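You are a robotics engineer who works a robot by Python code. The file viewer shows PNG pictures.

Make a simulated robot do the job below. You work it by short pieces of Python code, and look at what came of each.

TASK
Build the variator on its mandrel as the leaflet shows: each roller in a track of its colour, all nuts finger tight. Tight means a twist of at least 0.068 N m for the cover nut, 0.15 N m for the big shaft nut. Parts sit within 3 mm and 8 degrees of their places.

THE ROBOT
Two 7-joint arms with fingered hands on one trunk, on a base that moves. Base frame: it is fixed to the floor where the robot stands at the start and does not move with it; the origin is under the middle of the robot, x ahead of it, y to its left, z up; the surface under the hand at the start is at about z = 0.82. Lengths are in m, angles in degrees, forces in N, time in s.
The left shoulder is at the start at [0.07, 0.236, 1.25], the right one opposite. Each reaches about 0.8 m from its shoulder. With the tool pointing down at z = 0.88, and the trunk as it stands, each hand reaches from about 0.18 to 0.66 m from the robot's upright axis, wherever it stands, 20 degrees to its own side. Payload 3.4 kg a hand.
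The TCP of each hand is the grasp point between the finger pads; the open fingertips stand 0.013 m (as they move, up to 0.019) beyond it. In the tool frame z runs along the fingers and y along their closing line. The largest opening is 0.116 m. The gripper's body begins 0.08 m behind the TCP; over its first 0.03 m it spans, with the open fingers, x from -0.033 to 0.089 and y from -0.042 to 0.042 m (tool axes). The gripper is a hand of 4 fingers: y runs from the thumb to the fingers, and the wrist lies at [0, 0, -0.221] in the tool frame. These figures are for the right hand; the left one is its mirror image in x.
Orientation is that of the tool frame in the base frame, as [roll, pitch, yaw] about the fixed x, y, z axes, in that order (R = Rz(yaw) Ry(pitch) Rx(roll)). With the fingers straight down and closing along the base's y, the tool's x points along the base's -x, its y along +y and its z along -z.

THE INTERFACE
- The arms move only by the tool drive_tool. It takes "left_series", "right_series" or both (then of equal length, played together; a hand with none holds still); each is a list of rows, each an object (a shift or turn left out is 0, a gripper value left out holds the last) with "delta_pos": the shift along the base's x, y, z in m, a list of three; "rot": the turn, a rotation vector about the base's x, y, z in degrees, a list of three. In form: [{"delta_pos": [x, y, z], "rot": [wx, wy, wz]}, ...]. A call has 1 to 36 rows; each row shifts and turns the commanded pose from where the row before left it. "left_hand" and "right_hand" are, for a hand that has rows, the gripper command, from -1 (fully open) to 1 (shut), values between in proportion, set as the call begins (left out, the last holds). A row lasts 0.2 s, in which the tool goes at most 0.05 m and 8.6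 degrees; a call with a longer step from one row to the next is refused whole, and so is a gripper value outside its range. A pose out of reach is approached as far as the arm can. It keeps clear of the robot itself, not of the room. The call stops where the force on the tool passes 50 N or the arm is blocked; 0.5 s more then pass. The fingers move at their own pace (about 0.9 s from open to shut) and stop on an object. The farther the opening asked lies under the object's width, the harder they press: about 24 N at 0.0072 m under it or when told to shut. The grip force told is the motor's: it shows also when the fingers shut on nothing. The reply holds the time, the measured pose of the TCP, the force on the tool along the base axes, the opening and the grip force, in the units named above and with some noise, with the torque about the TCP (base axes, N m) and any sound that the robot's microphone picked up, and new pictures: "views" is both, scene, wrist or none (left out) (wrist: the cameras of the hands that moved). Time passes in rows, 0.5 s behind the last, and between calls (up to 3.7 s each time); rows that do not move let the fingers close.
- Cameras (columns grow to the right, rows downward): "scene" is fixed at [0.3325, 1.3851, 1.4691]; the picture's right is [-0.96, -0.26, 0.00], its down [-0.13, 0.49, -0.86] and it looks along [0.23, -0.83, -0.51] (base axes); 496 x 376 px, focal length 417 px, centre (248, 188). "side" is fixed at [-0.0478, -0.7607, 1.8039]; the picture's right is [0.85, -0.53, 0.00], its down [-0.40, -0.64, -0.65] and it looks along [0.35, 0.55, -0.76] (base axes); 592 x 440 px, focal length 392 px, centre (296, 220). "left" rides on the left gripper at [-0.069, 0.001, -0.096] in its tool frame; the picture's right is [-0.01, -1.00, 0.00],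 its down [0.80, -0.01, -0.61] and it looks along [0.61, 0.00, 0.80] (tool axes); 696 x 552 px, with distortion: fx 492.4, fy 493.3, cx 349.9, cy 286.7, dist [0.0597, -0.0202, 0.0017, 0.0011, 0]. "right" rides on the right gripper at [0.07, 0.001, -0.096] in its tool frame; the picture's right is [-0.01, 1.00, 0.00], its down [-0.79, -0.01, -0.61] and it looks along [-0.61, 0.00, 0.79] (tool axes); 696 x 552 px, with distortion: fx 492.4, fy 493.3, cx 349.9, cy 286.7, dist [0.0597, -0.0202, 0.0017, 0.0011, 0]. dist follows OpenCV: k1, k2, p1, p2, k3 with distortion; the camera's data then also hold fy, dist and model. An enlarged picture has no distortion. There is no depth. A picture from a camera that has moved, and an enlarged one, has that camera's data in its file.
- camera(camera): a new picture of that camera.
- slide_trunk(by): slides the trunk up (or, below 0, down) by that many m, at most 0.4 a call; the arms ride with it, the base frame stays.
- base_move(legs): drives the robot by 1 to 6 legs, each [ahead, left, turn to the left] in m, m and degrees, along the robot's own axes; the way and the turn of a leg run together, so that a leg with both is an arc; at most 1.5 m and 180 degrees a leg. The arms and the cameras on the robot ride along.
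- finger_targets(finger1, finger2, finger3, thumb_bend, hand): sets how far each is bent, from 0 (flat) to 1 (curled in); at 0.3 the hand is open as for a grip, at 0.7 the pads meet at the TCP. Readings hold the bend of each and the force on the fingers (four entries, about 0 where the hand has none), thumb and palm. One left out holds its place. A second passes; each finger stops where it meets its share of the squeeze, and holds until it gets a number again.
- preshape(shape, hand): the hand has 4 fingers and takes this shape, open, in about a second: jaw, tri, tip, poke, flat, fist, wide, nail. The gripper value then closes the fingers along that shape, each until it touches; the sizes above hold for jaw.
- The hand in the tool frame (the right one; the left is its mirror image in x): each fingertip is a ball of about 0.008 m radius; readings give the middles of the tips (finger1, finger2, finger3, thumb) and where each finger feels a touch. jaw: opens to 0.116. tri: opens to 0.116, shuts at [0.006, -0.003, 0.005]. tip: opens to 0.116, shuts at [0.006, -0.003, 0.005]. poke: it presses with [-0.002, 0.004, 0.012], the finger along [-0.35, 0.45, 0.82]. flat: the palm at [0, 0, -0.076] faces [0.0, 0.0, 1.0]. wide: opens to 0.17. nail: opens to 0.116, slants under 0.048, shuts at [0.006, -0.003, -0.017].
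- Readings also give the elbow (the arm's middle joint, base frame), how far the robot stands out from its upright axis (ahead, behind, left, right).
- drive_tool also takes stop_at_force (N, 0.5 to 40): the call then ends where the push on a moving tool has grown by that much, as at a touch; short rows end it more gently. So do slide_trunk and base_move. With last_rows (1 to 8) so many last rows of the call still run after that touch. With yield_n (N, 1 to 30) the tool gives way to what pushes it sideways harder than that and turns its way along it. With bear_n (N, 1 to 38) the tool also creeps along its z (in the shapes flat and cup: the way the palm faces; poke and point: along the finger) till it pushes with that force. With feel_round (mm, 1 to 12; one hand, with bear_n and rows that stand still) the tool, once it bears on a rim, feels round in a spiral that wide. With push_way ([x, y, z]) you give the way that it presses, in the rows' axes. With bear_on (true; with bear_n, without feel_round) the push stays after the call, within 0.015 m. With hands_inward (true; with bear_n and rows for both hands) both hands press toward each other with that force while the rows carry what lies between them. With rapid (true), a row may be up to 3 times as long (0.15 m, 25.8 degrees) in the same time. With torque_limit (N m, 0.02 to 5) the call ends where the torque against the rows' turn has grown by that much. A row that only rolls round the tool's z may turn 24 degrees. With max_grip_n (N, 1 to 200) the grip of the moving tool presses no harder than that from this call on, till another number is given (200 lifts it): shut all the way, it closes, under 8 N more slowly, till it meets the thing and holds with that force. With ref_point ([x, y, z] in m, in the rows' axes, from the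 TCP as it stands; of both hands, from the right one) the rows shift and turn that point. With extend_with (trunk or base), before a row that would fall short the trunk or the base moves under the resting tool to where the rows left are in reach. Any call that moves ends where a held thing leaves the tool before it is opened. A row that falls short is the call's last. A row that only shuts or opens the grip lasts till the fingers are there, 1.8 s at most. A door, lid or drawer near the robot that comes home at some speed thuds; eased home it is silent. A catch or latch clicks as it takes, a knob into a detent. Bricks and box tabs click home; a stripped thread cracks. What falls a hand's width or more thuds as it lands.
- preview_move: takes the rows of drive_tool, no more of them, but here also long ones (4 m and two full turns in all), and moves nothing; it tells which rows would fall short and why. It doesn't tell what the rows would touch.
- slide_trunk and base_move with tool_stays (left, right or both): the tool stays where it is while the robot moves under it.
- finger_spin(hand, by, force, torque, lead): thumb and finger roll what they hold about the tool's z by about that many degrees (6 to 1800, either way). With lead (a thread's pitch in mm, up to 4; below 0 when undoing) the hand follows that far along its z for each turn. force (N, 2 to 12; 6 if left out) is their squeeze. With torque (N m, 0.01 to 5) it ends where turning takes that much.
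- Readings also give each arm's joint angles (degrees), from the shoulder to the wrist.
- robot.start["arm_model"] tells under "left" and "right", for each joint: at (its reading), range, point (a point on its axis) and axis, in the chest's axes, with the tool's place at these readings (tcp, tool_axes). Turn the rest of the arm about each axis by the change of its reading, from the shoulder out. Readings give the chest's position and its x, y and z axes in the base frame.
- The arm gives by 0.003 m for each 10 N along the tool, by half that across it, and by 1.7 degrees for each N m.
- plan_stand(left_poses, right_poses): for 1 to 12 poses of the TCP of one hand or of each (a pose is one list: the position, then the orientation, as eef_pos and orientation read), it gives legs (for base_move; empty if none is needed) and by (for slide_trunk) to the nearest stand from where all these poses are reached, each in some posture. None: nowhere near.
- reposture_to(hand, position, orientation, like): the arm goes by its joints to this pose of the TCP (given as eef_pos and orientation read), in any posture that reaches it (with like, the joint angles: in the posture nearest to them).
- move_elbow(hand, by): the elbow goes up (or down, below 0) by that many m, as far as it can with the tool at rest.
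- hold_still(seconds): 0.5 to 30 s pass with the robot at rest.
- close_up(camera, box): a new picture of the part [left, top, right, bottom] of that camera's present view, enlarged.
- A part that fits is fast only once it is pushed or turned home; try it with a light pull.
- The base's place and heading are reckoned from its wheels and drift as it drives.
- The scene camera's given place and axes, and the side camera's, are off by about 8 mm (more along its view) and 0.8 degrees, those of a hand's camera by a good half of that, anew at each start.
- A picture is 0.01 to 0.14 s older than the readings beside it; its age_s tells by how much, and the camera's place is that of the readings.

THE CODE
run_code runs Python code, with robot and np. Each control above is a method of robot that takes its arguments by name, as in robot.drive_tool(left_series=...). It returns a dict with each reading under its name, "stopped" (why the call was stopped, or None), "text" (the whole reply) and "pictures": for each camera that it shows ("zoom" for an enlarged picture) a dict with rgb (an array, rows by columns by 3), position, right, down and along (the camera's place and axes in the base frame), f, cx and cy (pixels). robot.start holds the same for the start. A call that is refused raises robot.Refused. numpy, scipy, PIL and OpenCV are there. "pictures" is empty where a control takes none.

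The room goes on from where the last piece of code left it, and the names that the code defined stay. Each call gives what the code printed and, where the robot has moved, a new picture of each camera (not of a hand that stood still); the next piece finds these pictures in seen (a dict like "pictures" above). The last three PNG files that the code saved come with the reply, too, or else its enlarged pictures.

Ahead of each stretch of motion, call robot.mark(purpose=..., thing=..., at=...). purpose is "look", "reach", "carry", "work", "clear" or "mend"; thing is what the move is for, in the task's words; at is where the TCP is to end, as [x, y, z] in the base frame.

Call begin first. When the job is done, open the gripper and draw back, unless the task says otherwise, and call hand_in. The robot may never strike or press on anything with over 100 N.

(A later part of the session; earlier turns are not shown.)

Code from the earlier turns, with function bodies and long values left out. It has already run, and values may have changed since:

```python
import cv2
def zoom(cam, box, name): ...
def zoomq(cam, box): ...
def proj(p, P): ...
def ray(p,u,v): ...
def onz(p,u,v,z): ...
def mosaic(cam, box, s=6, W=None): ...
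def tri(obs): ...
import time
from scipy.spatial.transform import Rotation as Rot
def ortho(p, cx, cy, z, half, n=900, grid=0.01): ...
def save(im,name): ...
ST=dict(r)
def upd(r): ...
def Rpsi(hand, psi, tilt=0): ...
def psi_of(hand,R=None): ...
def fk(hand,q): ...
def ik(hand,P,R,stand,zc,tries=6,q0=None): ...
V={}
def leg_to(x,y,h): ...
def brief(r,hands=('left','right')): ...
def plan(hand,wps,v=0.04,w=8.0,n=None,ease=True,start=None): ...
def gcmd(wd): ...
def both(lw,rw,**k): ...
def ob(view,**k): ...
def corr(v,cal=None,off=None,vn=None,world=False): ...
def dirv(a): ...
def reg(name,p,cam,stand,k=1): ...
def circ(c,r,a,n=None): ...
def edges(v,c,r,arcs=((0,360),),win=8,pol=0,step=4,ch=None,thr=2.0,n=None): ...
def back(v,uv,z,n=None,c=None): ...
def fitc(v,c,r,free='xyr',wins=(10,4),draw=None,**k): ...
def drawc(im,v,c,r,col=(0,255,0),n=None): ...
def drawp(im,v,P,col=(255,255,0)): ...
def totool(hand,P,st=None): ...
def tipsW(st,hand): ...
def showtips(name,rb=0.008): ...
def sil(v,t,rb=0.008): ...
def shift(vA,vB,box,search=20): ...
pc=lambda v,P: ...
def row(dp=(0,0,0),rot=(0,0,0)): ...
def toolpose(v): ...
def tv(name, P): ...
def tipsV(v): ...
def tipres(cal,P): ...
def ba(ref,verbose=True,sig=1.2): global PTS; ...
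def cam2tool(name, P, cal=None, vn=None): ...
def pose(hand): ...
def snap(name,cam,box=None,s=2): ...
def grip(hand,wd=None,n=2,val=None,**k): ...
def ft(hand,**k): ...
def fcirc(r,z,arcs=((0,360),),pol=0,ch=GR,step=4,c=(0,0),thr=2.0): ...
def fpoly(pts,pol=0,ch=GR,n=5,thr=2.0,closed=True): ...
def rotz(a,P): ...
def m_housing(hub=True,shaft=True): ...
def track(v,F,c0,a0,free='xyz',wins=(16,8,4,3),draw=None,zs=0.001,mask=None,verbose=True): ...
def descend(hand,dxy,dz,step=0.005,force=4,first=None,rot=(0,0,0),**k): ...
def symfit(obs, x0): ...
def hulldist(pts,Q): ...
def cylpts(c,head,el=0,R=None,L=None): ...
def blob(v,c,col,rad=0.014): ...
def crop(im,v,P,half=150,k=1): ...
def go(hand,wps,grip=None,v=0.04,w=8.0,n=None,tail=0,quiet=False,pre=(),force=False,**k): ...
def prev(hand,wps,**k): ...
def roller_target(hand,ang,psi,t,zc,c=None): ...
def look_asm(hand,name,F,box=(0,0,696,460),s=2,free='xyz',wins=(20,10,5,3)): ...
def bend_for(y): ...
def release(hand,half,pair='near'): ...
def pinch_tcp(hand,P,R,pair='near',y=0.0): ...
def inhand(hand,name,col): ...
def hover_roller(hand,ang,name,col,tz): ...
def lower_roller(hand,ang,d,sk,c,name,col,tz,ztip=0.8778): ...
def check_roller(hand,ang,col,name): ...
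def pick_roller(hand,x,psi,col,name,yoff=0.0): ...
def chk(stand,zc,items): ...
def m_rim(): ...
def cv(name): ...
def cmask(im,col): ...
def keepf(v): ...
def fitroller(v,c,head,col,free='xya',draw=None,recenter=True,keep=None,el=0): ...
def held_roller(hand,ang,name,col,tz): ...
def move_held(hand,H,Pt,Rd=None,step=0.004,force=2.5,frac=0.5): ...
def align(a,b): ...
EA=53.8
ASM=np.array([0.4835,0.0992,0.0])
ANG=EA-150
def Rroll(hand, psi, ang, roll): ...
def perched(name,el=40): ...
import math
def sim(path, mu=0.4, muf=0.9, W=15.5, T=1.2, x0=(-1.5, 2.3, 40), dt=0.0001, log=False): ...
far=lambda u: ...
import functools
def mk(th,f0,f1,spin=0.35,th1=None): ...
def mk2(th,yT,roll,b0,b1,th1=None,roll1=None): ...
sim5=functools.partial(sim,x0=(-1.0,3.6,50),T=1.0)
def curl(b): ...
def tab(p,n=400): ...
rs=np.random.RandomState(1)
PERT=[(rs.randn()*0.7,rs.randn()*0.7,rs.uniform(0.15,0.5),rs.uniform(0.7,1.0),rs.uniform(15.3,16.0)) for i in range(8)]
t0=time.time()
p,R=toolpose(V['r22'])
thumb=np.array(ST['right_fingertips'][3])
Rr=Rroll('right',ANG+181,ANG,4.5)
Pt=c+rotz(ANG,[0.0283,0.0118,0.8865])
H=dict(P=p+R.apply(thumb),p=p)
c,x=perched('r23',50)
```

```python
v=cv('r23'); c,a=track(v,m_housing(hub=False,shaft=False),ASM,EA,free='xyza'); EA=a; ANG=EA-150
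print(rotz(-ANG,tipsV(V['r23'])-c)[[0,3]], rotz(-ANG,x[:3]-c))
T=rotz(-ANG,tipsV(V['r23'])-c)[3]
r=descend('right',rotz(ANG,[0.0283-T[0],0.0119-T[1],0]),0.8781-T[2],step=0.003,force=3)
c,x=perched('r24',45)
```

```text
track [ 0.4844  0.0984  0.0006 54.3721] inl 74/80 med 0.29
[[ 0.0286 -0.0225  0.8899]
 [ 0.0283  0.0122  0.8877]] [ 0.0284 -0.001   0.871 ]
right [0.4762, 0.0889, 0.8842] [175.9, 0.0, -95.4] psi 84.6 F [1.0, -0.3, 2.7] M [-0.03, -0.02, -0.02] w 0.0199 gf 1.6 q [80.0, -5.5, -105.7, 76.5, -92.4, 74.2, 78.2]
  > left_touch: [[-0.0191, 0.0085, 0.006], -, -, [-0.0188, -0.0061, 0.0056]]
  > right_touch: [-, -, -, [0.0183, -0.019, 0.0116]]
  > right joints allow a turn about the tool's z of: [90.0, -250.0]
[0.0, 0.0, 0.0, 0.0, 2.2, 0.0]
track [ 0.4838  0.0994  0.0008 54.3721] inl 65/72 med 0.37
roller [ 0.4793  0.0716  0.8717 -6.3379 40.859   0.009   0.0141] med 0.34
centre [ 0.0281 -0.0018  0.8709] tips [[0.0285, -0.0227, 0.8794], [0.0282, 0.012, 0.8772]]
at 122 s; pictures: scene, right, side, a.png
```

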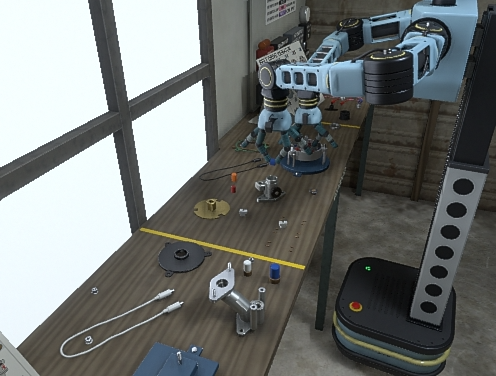

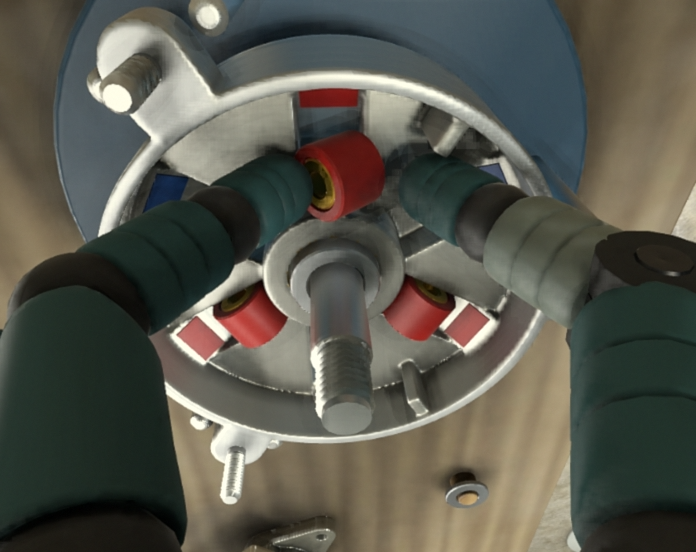

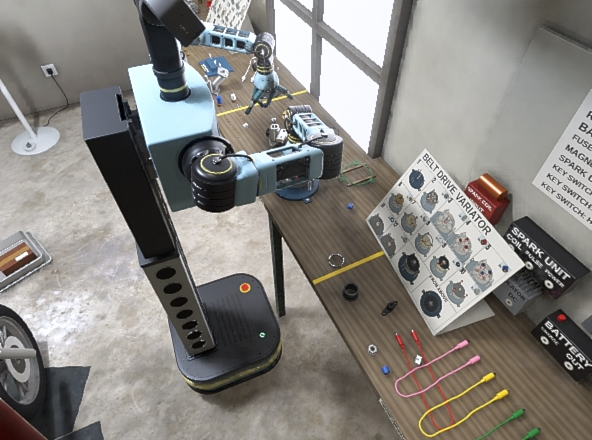

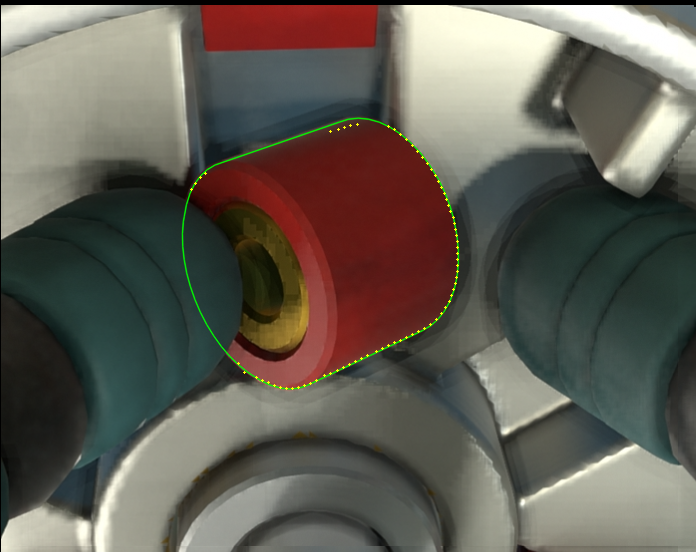

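```python
r=ft('right',finger1=0.797)
c,x=perched('r25',20)
zs=zoomq('scene',[280,125,340,170]); save(cv2.resize(zs['rgb'],None,fx=2,fy=2,interpolation=cv2.INTER_CUBIC),'b.png')
```

```text
right [0.4738, 0.0894, 0.8846] [175.8, -0.1, -95.5] psi 84.5 F [-3.6, 0.1, 4.1] M [-0.08, 0.0, -0.07] w 0.0084 gf 9.1 q [80.1, -5.5, -105.7, 76.6, -92.4, 74.3, 78.3]
  > left_touch: [[-0.0188, 0.0081, 0.0058], -, -, [-0.0192, -0.0064, 0.0053]]
  > right_touch: [[0.0181, -0.0012, 0.0067], -, -, [0.0179, -0.0161, 0.0075]]
[[0.0194, 0.0014, -0.0014], [-0.0191, 0.092, -0.0117], [-0.0187, -0.0921, -0.0115], [0.0183, -0.0213, 0.0049]] [12.9, 0.0, 0.1, 0.0, 6.1, 0.1] [0.74, 0.0, 0.0, 0.61]
track [ 0.4831  0.0992 -0.0001 54.3721] inl 72/83 med 0.51
roller [ 0.4803  0.0719  0.8721 -6.1596 29.2234  0.009   0.0141] med 0.47
centre [ 0.0274 -0.0002  0.8722] tips [[0.0284, -0.0105, 0.8859], [0.0272, 0.0117, 0.878]]
at 124 s; pictures: scene, right, side, a.png, b.png
```

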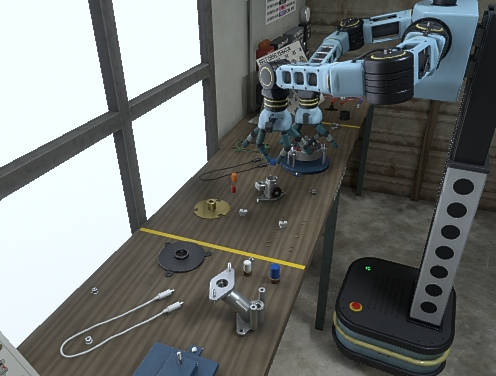

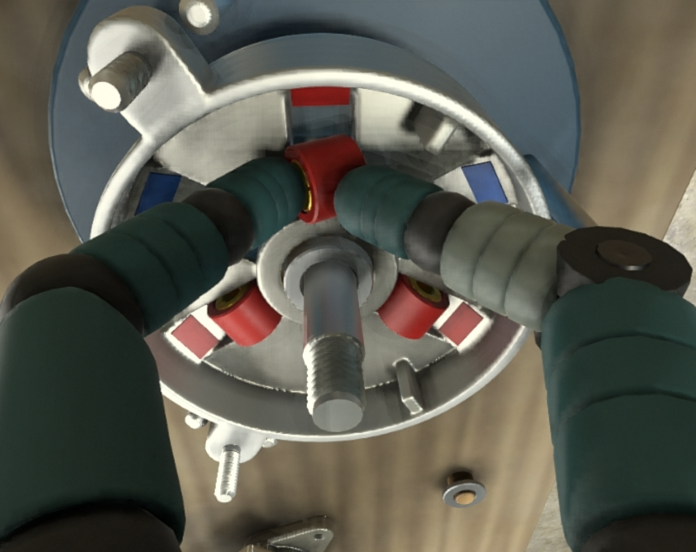

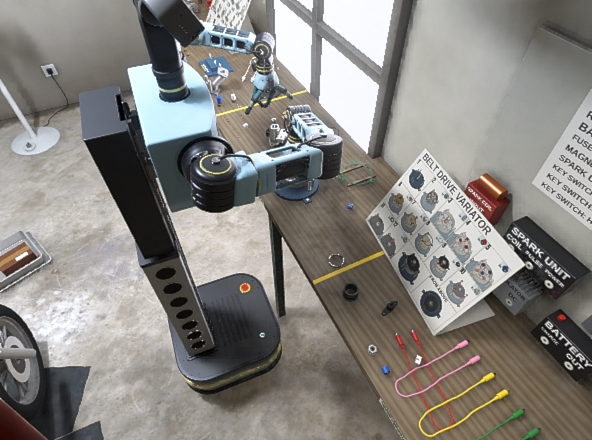

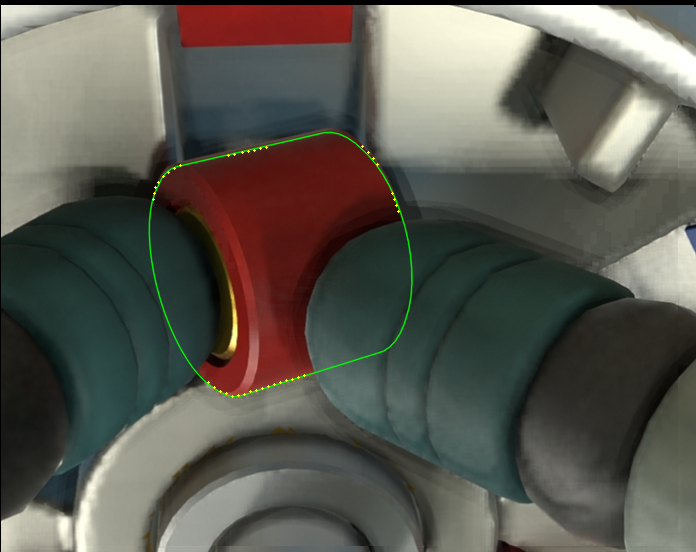

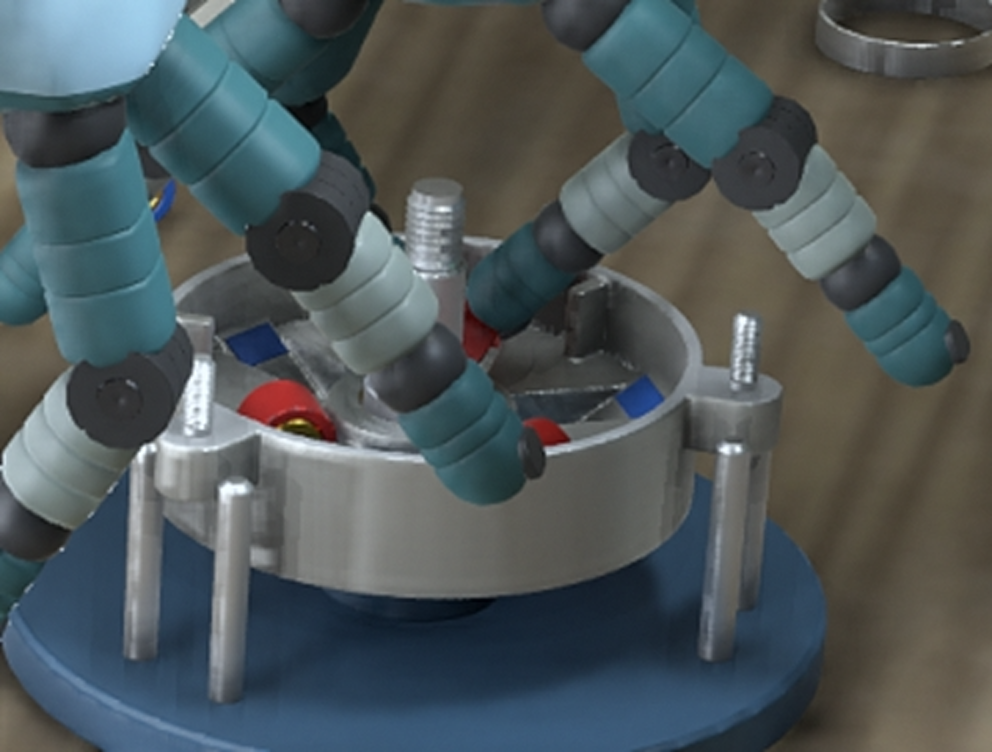

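```python
p,R=toolpose(V['r25']); thumb=np.array(ST['right_fingertips'][3]); H=dict(P=p+R.apply(thumb),p=p)
Rd=Rot.from_rotvec(-np.radians(14)*dirv(ANG)); rv=np.degrees(Rd.as_rotvec()); arm=H['p']-H['P']; D=rotz(ANG,[0.0003,-0.0005,0.0008]); rows=[]; last=np.zeros(3)
for i in range(1,8):
    cur=D*i/7+Rot.from_rotvec(np.radians(rv)*i/7).apply(arm)-arm; rows.append(row(cur-last,rv/7)); last=cur
print(robot.preview_move(right_series=rows)['text'][:100])
r=upd(robot.drive_tool(right_series=rows)); brief(r,('right',)); print(r['right_fingertips'],r['right_finger forces'])
c,x=perched('r26',10)
```

```text
every row is in reach
right fingertips at the last pose, as now bent (base frame): [[0.475, 0.069, 0
right [0.4774, 0.0887, 0.8904] [161.5, 0.1, -95.2] psi 84.8 F [0.7, -0.2, 0.0] M [-0.03, 0.03, -0.01] w 0.0079 gf 10.4 q [75.8, -10.0, -101.0, 58.8, -81.0, 83.4, 63.1]
  > left_touch: [[-0.019, 0.008, 0.006], -, -, [-0.0187, -0.0057, 0.0054]]
  > right_touch: [[0.018, -0.0003, 0.0059], -, -, [0.0183, -0.0144, 0.0071]]
  > right joints allow a turn about the tool's z of: [110.0, -230.0]
[[0.0193, 0.0018, -0.0014], [-0.0191, 0.092, -0.0117], [-0.0187, -0.0921, -0.0115], [0.0183, -0.0213, 0.0049]] [12.1, 0.0, 0.0, 0.0, 8.0, 0.1]
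track [ 0.4842  0.0991  0.001  54.3721] inl 88/94 med 0.47
roller [ 0.481   0.0717  0.8757 -4.8806  3.993   0.009   0.0141] med 0.40
centre [ 0.0276 -0.0005  0.8747] tips [[0.0284, -0.007, 0.8911], [0.0273, 0.013, 0.8778]]
at 125 s; pictures: scene, right, side, a.png
```

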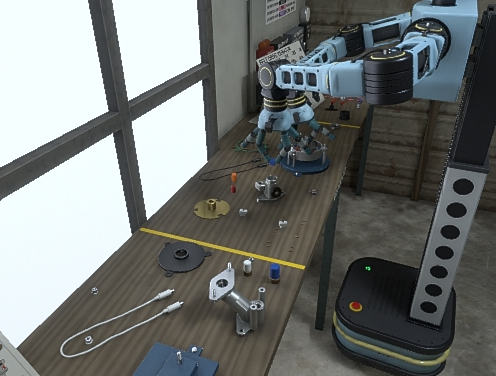

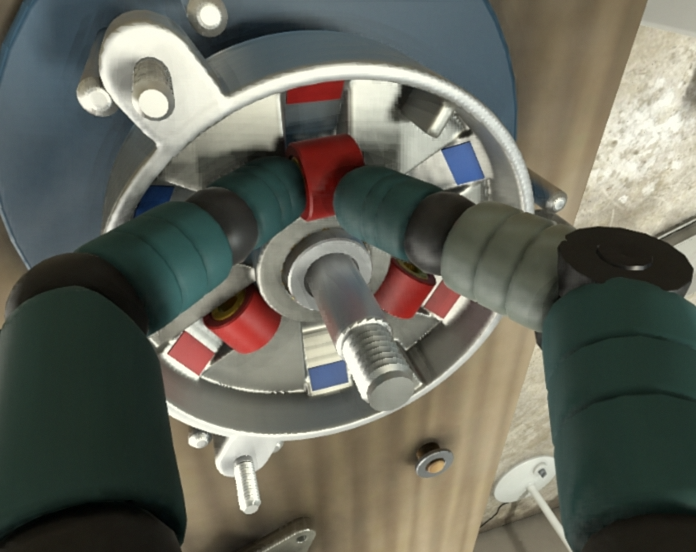

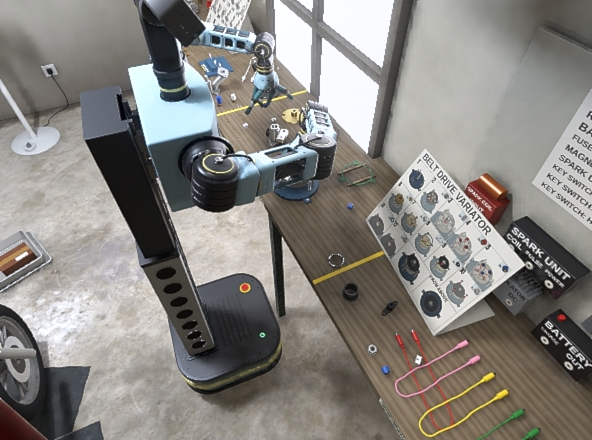

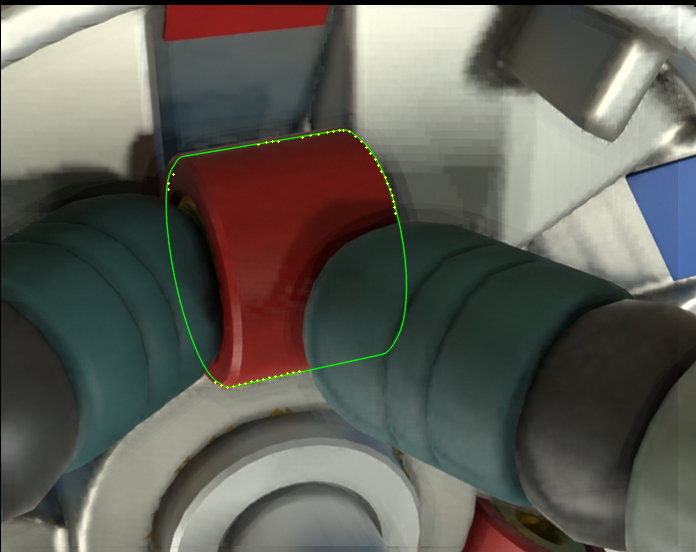

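```python
import inspect
robot.mark(purpose='clear',thing='red roller',at=[0.477,0.089,0.890])
ft('right',finger1=0.745,thumb_bend=0.575)
c,x=perched('r3rel',el=0)
```

```text
right [0.4776, 0.0892, 0.8926] [162.1, 0.1, -95.5] psi 84.5 F [-0.2, 0.3, 7.1] M [-0.16, -0.23, -0.04] w 0.0228 gf 3.9 q [76.2, -10.0, -100.9, 59.0, -81.0, 83.5, 63.5]
  > left_touch: [[-0.0182, 0.0082, 0.007], -, -, [-0.0184, -0.0056, 0.0052]]
  > right_touch: [-, -, -, [0.0168, -0.0389, 0.0123]]
[[0.0191, 0.0021, 0.0], [-0.0191, 0.092, -0.0117], [-0.0187, -0.0921, -0.0115], [0.0184, -0.0346, 0.0035]] [0.0, 0.1, 0.0, 0.0, 7.4, 0.0] [0.74, 0.0, 0.0, 0.51]
track [ 0.4848  0.0988  0.0017 54.3721] inl 55/80 med 0.94
roller [ 0.4799  0.0711  0.8709 -6.8238 45.6522  0.009   0.0141] med 0.35
centre [ 0.028  -0.0022  0.8692] tips [[0.0273, -0.0086, 0.891], [0.0265, 0.0252, 0.8763]]
at 127 s; pictures: scene, right, side, a.png
```

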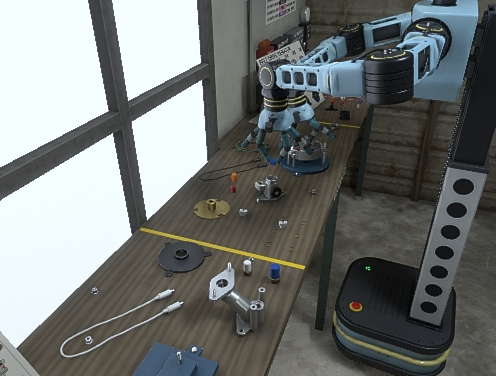

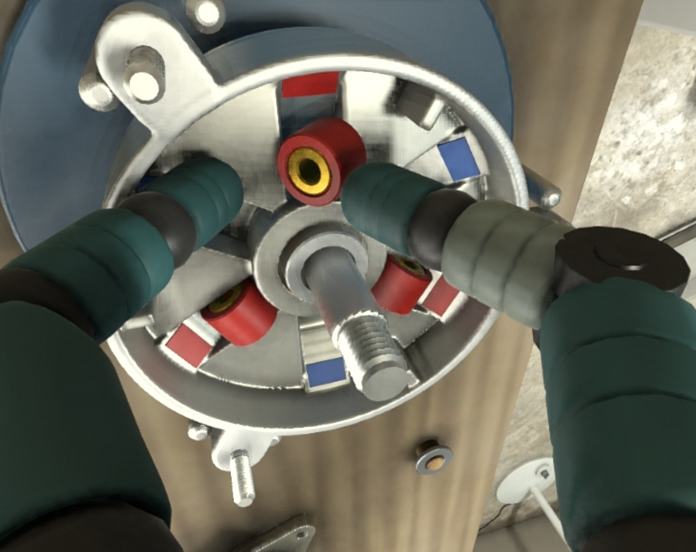

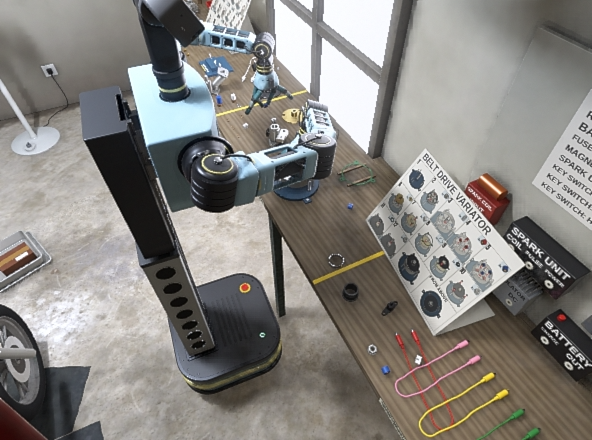

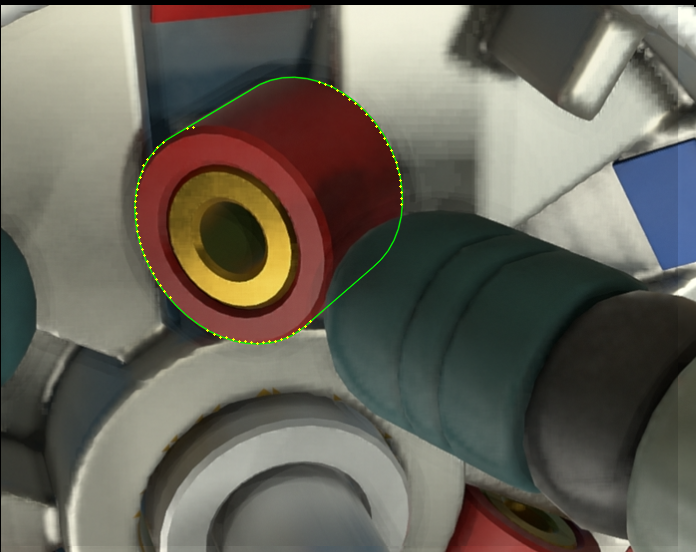

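```python
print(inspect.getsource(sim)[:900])
ims=[V[n]['rgb'] for n in ('r24z','r25z','r26z','r3relz')]
save(np.vstack([np.hstack(ims[:2]),np.hstack(ims[2:])]),'a.png')
for n in ('r24','r25','r26','r3rel'):
    v=cv(n); c,a=track(v,m_housing(hub=False,shaft=False),ASM,EA,free='xyz',wins=(20,10,5,3))
    v=cv(n+'z'); x=fitroller(v,c+0.028*dirv(ANG)+[0,0,0.872],ANG+90,'red',free='xyzae',recenter=False,keep=keepf(v),el={'r24':45,'r25':25,'r26':5,'r3rel':45}[n])
    print(n,'centre',rotz(-ANG,x[:3]-c),'tips',rotz(-ANG,tipsV(V[n+'z'])-c)[[0,3]].round(4).tolist())
```

```text
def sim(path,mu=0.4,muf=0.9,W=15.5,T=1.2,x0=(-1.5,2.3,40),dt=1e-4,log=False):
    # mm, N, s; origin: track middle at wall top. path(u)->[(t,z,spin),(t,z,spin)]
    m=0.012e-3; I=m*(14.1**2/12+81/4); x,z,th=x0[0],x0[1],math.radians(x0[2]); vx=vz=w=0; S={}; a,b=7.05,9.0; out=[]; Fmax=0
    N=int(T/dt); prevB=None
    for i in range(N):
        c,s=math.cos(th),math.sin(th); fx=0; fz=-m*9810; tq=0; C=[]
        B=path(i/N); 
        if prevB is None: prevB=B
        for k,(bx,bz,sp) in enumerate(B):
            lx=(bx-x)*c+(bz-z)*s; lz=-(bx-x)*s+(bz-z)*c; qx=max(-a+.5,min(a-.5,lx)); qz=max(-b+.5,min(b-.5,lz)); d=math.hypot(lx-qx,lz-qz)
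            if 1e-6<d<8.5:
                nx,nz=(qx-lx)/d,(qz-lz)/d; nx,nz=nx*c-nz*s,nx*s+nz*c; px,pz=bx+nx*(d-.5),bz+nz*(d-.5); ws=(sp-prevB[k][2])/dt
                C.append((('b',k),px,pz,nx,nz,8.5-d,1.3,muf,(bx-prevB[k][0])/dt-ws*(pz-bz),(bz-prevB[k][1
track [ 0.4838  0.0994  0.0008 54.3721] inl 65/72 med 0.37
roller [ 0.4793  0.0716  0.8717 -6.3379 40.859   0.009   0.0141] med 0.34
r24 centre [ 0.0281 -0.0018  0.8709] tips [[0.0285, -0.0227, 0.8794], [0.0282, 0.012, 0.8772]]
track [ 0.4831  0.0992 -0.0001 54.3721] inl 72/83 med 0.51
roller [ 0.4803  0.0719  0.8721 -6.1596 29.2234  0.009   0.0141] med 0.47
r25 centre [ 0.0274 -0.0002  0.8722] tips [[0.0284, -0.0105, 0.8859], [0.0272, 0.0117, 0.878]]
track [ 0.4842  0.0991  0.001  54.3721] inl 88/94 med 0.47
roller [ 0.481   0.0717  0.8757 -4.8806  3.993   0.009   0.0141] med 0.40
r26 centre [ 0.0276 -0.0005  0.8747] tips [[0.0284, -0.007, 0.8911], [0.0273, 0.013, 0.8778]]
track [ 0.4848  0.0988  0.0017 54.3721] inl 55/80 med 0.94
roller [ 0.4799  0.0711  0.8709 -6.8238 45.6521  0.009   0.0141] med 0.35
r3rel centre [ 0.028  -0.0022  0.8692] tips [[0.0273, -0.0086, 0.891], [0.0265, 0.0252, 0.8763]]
at 127 s; pictures: a.png
```

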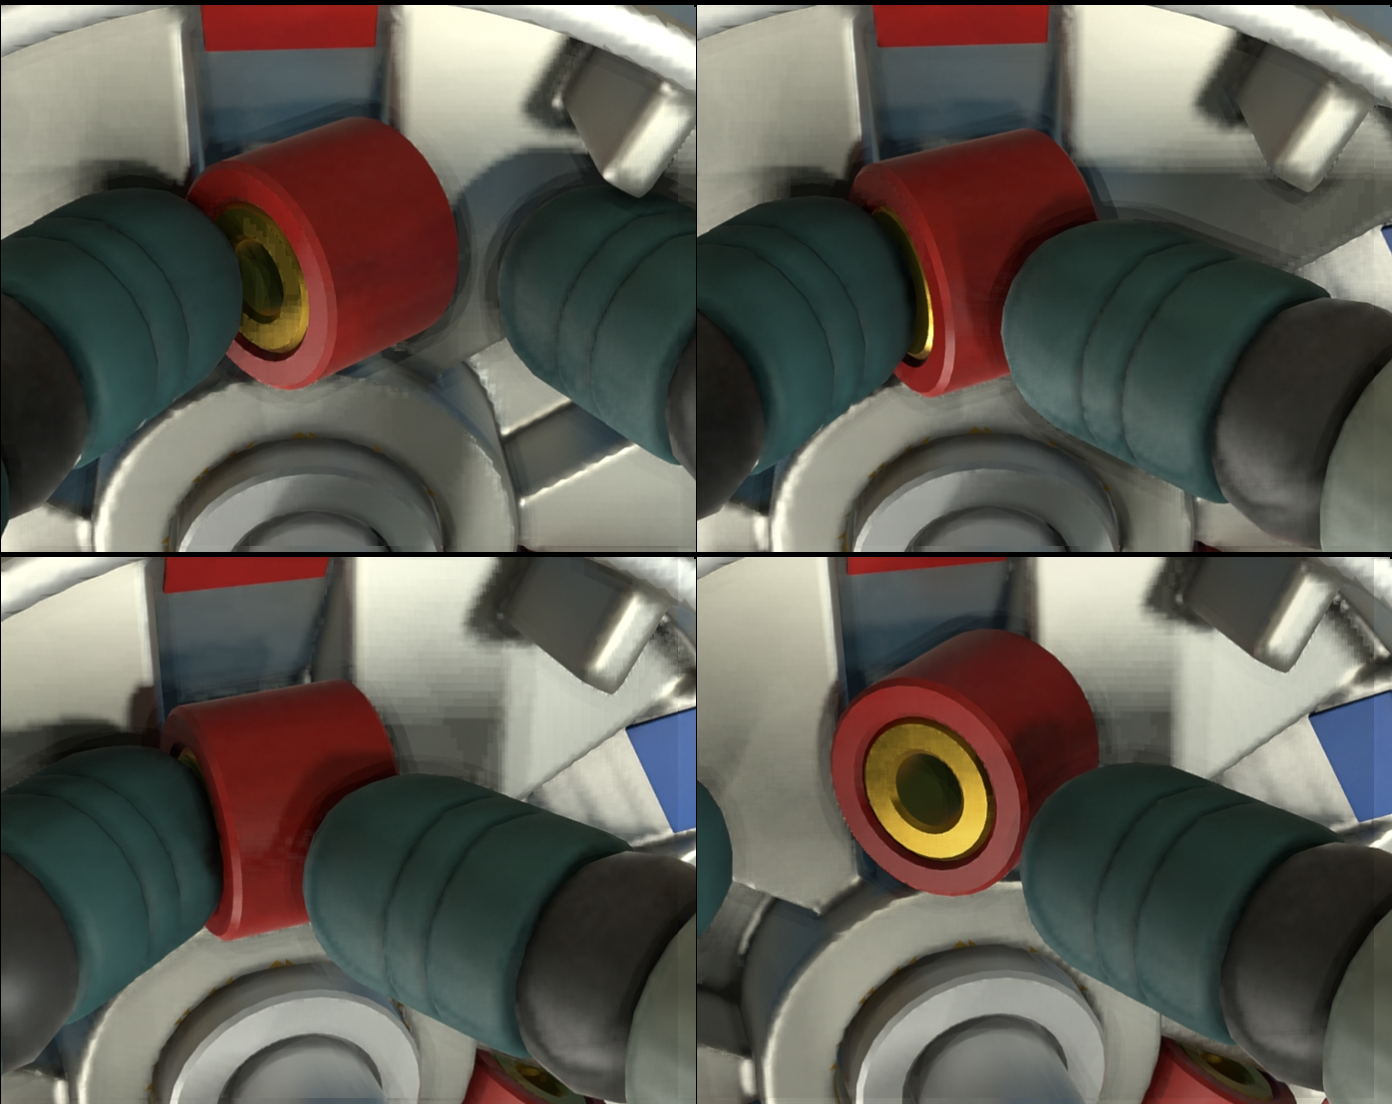

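```python
for n in V:
    if V[n].get('stand')==2 and V[n]['cam'] in('left','right'):
        v=cv(n); print(n,v['rgb'].shape,round(v['f']),rotz(-ANG,v['position']-ASM).round(3))
```

```text
r10 (828, 1392, 3) 1477 [ 0.419 -0.023  1.115]
l24 (828, 1392, 3) 1477 [-0.346  0.024  1.074]
r11 (552, 696, 3) 1477 [ 0.795 -0.055  0.974]
r11w (920, 1392, 3) 985 [ 0.795 -0.055  0.974]
bignutz (552, 696, 3) 2954 [ 0.795 -0.055  0.974]
r12 (552, 696, 3) 1477 [ 0.8   -0.063  0.935]
r13 (920, 1392, 3) 985 [0.076 0.003 1.002]
r13z (552, 696, 3) 1477 [0.076 0.003 1.002]
r14 (920, 1392, 3) 985 [0.08  0.022 0.987]
r14z (552, 696, 3) 1477 [0.08  0.022 0.987]
r15 (920, 1392, 3) 985 [0.079 0.022 0.981]
r15z (552, 696, 3) 1477 [0.079 0.022 0.981]
r16 (920, 1392, 3) 985 [0.08  0.022 0.981]
r16z (552, 696, 3) 1477 [0.08  0.022 0.981]
r17 (920, 1392, 3) 985 [ 0.079 -0.009  0.994]
r17z (552, 696, 3) 1477 [ 0.079 -0.009  0.994]
r18 (920, 1392, 3) 985 [ 0.079 -0.006  0.983]
r18z (552, 696, 3) 1477 [ 0.079 -0.006  0.983]
r19 (920, 1392, 3) 985 [ 0.078 -0.007  0.983]
r19z (552, 696, 3) 1477 [ 0.078 -0.007  0.983]
r20 (920, 1392, 3) 985 [ 0.079 -0.007  0.986]
r20z (552, 696, 3) 1477 [ 0.079 -0.007  0.986]
r21 (920, 1392, 3) 985 [ 0.08  -0.008  1.001]
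r21z (552, 696, 3) 1477 [ 0.08  -0.008  1.001]
r22 (920, 1392, 3) 985 [ 0.08  -0.008  1.001]
r22z (552, 696, 3) 1477 [ 0.08  -0.008  1.001]
r23 (920, 1392, 3) 985 [0.08  0.004 0.991]
r23z (552, 696, 3) 1477 [0.08  0.004 0.991]
r24 (920, 1392, 3) 985 [0.079 0.003 0.981]
r24z (552, 696, 3) 1477 [0.079 0.003 0.981]
r25 (920, 1392, 3) 985 [0.079 0.    0.981]
r25z (552, 696, 3) 1477 [0.079 0.    0.981]
r26 (920, 1392, 3) 985 [0.079 0.028 0.981]
r26z (552, 696, 3) 1477 [0.079 0.028 0.981]
r3rel (920, 1392, 3) 985 [0.078 0.027 0.984]
r3relz (552, 696, 3) 1477 [0.078 0.027 0.984]
at 127 s; pictures: none, as the robot has not moved
```

```python
def orthoT(v,c,ang,z,r0=0.035,t0=0.0,half=0.03,n=600,grid=0.005):
    s=2*half/n; jj,ii=np.meshgrid(np.arange(n),np.arange(n))
    Rr=r0+half-(ii+0.5)*s; Tt=t0+half-(jj+0.5)*s
    P=np.asarray(c)[None,:]+Rr.reshape(-1,1)*dirv(ang)+Tt.reshape(-1,1)*dirv(ang+90)+[0,0,z]
    uv=proj(v,P).astype(np.float32); im=cv2.remap(v['rgb'],uv[:,0].reshape(n,n),uv[:,1].reshape(n,n),cv2.INTER_CUBIC)
    if grid:
        ov=im.copy()
        for g in np.arange(np.ceil((r0-half)/grid),np.floor((r0+half)/grid)+1):
            i=int(round((r0+half-g*grid)/s-0.5)); cv2.line(ov,(0,i),(n,i),(0,255,255),1)
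            for o in (im,ov): cv2.putText(o,'%.0f'%(g*grid*1000),(2,i-2),0,0.4,(255,255,0),1)
        for g in np.arange(np.ceil((t0-half)/grid),np.floor((t0+half)/grid)+1):
            j=int(round((t0+half-g*grid)/s-0.5)); cv2.line(ov,(j,0),(j,n),(0,255,255),1)
            for o in (im,ov): cv2.putText(o,'%.0f'%(g*grid*1000),(j+2,12),0,0.4,(255,255,0),1)
        im=cv2.addWeighted(im,0.75,ov,0.25,0)
    return im
ims=[]
for n in ('r21','r13','r14','r26'):
    v=cv(n); c,a=track(v,m_housing(hub=False,shaft=False),ASM,EA,free='xyz',wins=(20,10,5,3))
    ims.append(orthoT(v,c,ANG,0.868,r0=0.03,half=0.03,n=690))
save(np.vstack([np.hstack(ims[:2]),np.hstack(ims[2:])]),'a.png')
```

```text
track [ 0.4836  0.0985  0.0005 54.3721] inl 72/77 med 0.38
track [ 0.4828  0.1     0.0012 54.3721] inl 45/62 med 0.52
track [ 0.4839  0.0987 -0.0011 54.3721] inl 43/65 med 0.53
track [ 0.4842  0.0991  0.001  54.3721] inl 88/94 med 0.47
at 127 s; pictures: a.png
```

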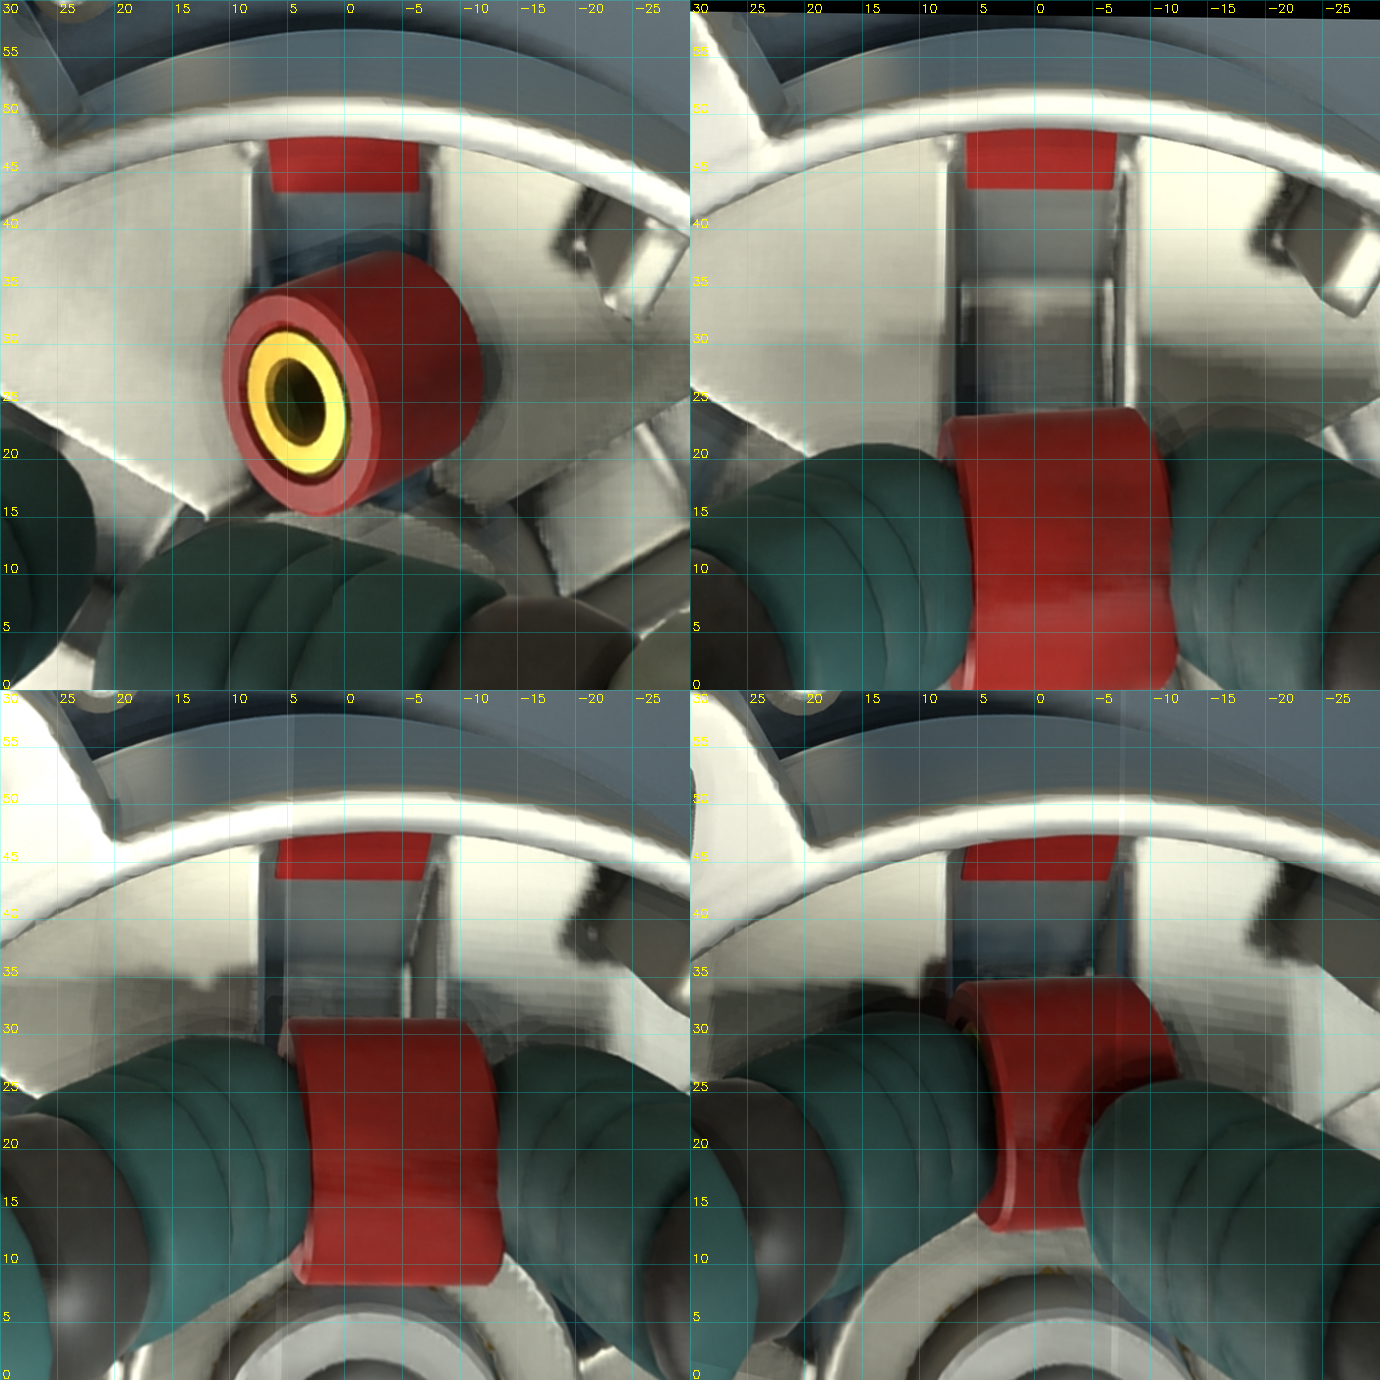

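```python
robot.mark(purpose='mend',thing='red roller',at=[0.477,0.089,0.886])
p,R=pose('right'); T=np.array(ST['right_fingertips']); f1=p+R.apply(T[0])
R1=Rroll('right',ANG+180,ANG,1.0)
p1=f1+rotz(ANG,[0.0008,0.0,0.0008])-R1.apply(T[0])
print(p1)
go('right',[(p1,R1)],v=0.01,w=7)
ft('right',finger1=0.65,thumb_bend=0.635)
c,x=perched('r27',el=45)
```

```text
[0.4774 0.0907 0.8938]
right [0.4755, 0.0888, 0.8923] [178.3, 0.2, -95.3] psi 84.7 F [-2.9, 2.1, 0.2] M [0.01, 0.03, 0.0] w 0.0276 gf 1.1 q [81.7, -4.4, -106.1, 80.1, -94.1, 73.4, 81.2]
  > left_touch: [[-0.0188, 0.0074, 0.0059], -, -, [-0.0189, -0.006, 0.0047]]
  > right_touch: [-, -, -, [0.0214, -0.0484, 0.0069]]
  > right joints allow a turn about the tool's z of: [90.0, -250.0]
right [0.4773, 0.0875, 0.8906] [178.3, 0.1, -95.3] psi 84.7 F [-0.4, 0.7, 0.5] M [-0.01, 0.0, 0.01] w 0.0275 gf 0.0 q [81.7, -4.4, -106.1, 79.9, -94.1, 73.5, 81.0]
  > left_touch: [[-0.0183, 0.0081, 0.0061], -, -, [-0.0193, -0.0067, 0.005]]
[[0.0187, 0.0147, 0.0035], [-0.0191, 0.092, -0.0117], [-0.0187, -0.0921, -0.0115], [0.0192, -0.0283, 0.0051]] [0.1, 0.0, 0.0, 0.0, 0.0, 0.0] [0.66, 0.0, 0.0, 0.57]
track [ 0.484   0.0988 -0.0002 54.3721] inl 64/72 med 0.45
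roller [ 0.4799  0.0708  0.8707 -5.5268 47.439   0.009   0.0141] med 0.36
centre [ 0.0282 -0.0013  0.8709] tips [[0.0287, -0.0214, 0.8878], [0.029, 0.0216, 0.8849]]
at 129 s; pictures: scene, right, side, a.png
```

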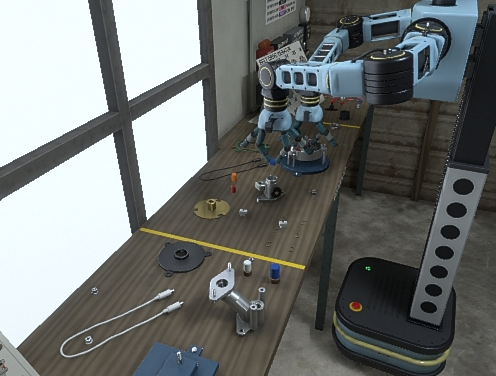

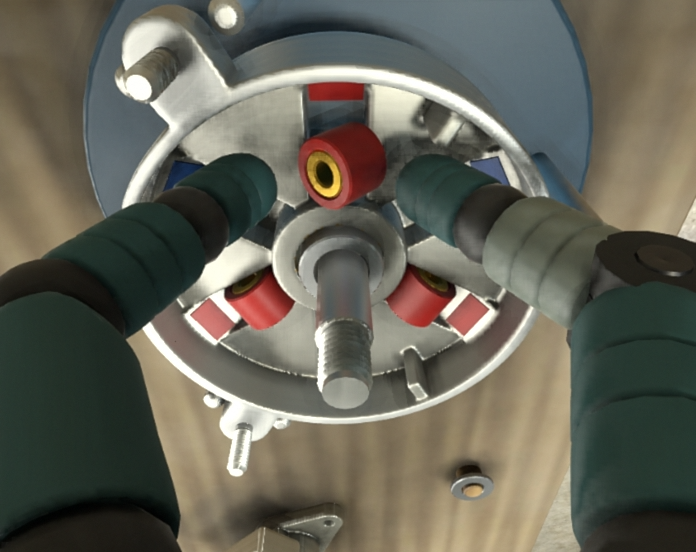

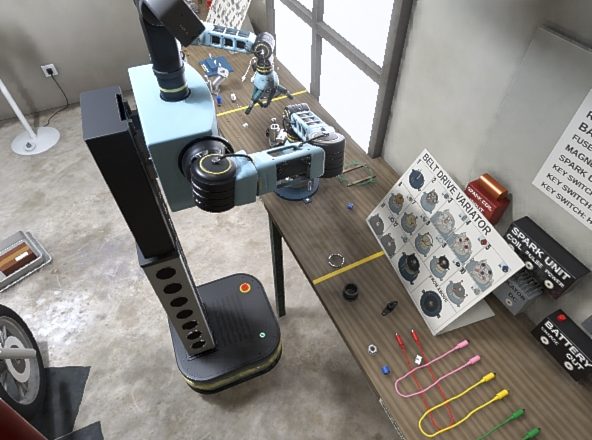

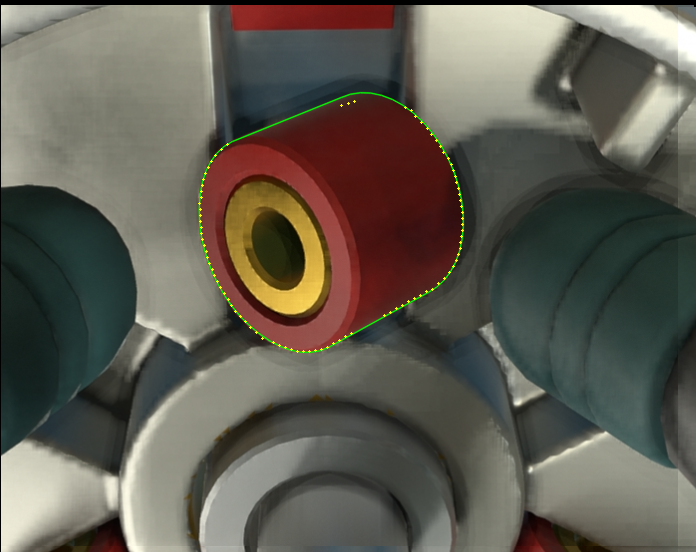

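```python
r=robot.camera(camera='right'); print(r['text'][:2500]); print(r.keys())
print(ST['text'])
```

```text
taken
dict_keys(['stopped', 'text', 'taken', 'pictures'])
t: 129.1
left_eef_pos: [0.5368, 0.3733, 0.972]
left_orientation: [-179.9, -0.1, -91.0]
left_contact_force: [-0.1, -0.3, 0.0]
left_mean force: [-0.01, 0.16, -0.25]
left_moment: [0.03, -0.02, 0.01]
left_width: 0.0099
left_gripper_force: 7.9
left_shape: fingers
left_bend: [0.66, 0.0, 0.01, 0.68]
left_finger forces: [8.1, 0.0, 0.1, 0.0, 8.1, 0.1]
left_fingertips: [[-0.0185, 0.0127, 0.0058], [0.0194, 0.0923, -0.0104], [0.0194, -0.0919, -0.0116], [-0.0196, -0.0115, 0.005]]
left_touch: [[-0.0183, 0.0081, 0.0061], -, -, [-0.0193, -0.0067, 0.005]]
left_joint angles: [96.5, 88.3, -106.6, 115.9, -94.3, 80.7, 37.3]
left_elbow: [0.2815, 0.5342, 1.2453]
right_eef_pos: [0.4773, 0.0875, 0.8906]
right_orientation: [178.3, 0.1, -95.3]
right_contact_force: [-0.4, 0.7, 0.5]
right_mean force: [-0.77, 0.25, 0.09]
right_moment: [-0.01, 0.0, 0.01]
right_width: 0.0275
right_gripper_force: 0.0
right_shape: fingers
right_bend: [0.66, 0.0, 0.0, 0.57]
right_finger forces: [0.1, 0.0, 0.0, 0.0, 0.0, 0.0]
right_fingertips: [[0.0187, 0.0147, 0.0035], [-0.0191, 0.092, -0.0117], [-0.0187, -0.0921, -0.0115], [0.0192, -0.0283, 0.0051]]
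right_joint angles: [81.7, -4.4, -106.1, 79.9, -94.1, 73.5, 81.0]
right_elbow: [0.3817, -0.1915, 1.2025]
trunk travel left (down, up): [-0.757, 0.183]
robot x, y, heading: [0.0864, 0.0526, -10.4]
stands out: [0.493, 0.263, 0.573, 0.29]
chest position: [0.0895, 0.055, 1.2502]
chest axes: [[0.9839, -0.1787, -0.0023], [0.1787, 0.9839, -0.0019], [0.0026, 0.0015, 1.0]]
at 129 s; pictures: none, as the robot has not moved
```

```python
r=upd(robot.hold_still(seconds=0.5)); print(r['t'],r['right_bend'],r['right_fingertips'],r['right_finger forces'],r['right_eef_pos'])
```

```text
129.6 [0.66, 0.0, 0.0, 0.57] [[0.0187, 0.0147, 0.0035], [-0.0191, 0.092, -0.0117], [-0.0187, -0.0921, -0.0115], [0.0192, -0.0283, 0.0051]] [0.0, 0.1, 0.0, 0.0, 0.0, 0.0] [0.4772, 0.0876, 0.8906]
at 130 s; pictures: scene, side
```

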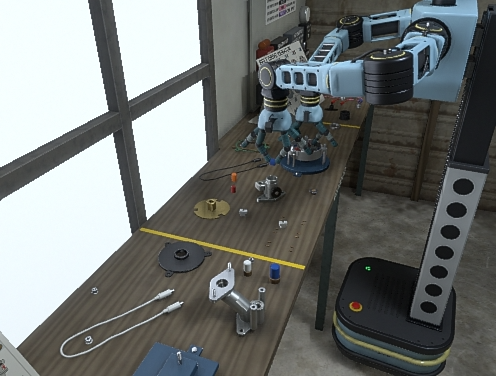

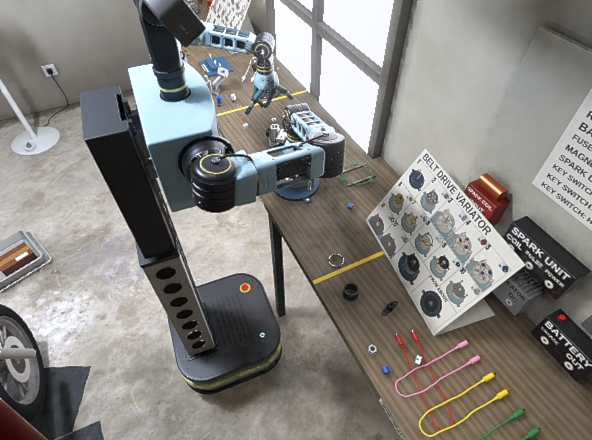

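```python
r=ft('right',thumb_bend=0.635)
```

```text
right [0.4772, 0.0876, 0.8905] [178.3, 0.1, -95.3] psi 84.7 F [-0.4, 0.7, 0.0] M [0.02, 0.02, 0.01] w 0.0179 gf 0.1 q [81.7, -4.4, -106.1, 79.9, -94.0, 73.5, 81.0]
  > left_touch: [[-0.0187, 0.0078, 0.006], -, -, [-0.0194, -0.0056, 0.0043]]
[[0.0187, 0.0147, 0.0035], [-0.0191, 0.092, -0.0117], [-0.0187, -0.0921, -0.0115], [0.0193, -0.0186, 0.0051]] [0.1, 0.1, 0.1, 0.0, 0.1, 0.0] [0.66, 0.0, 0.0, 0.63]
at 131 s; pictures: scene, right, side
```

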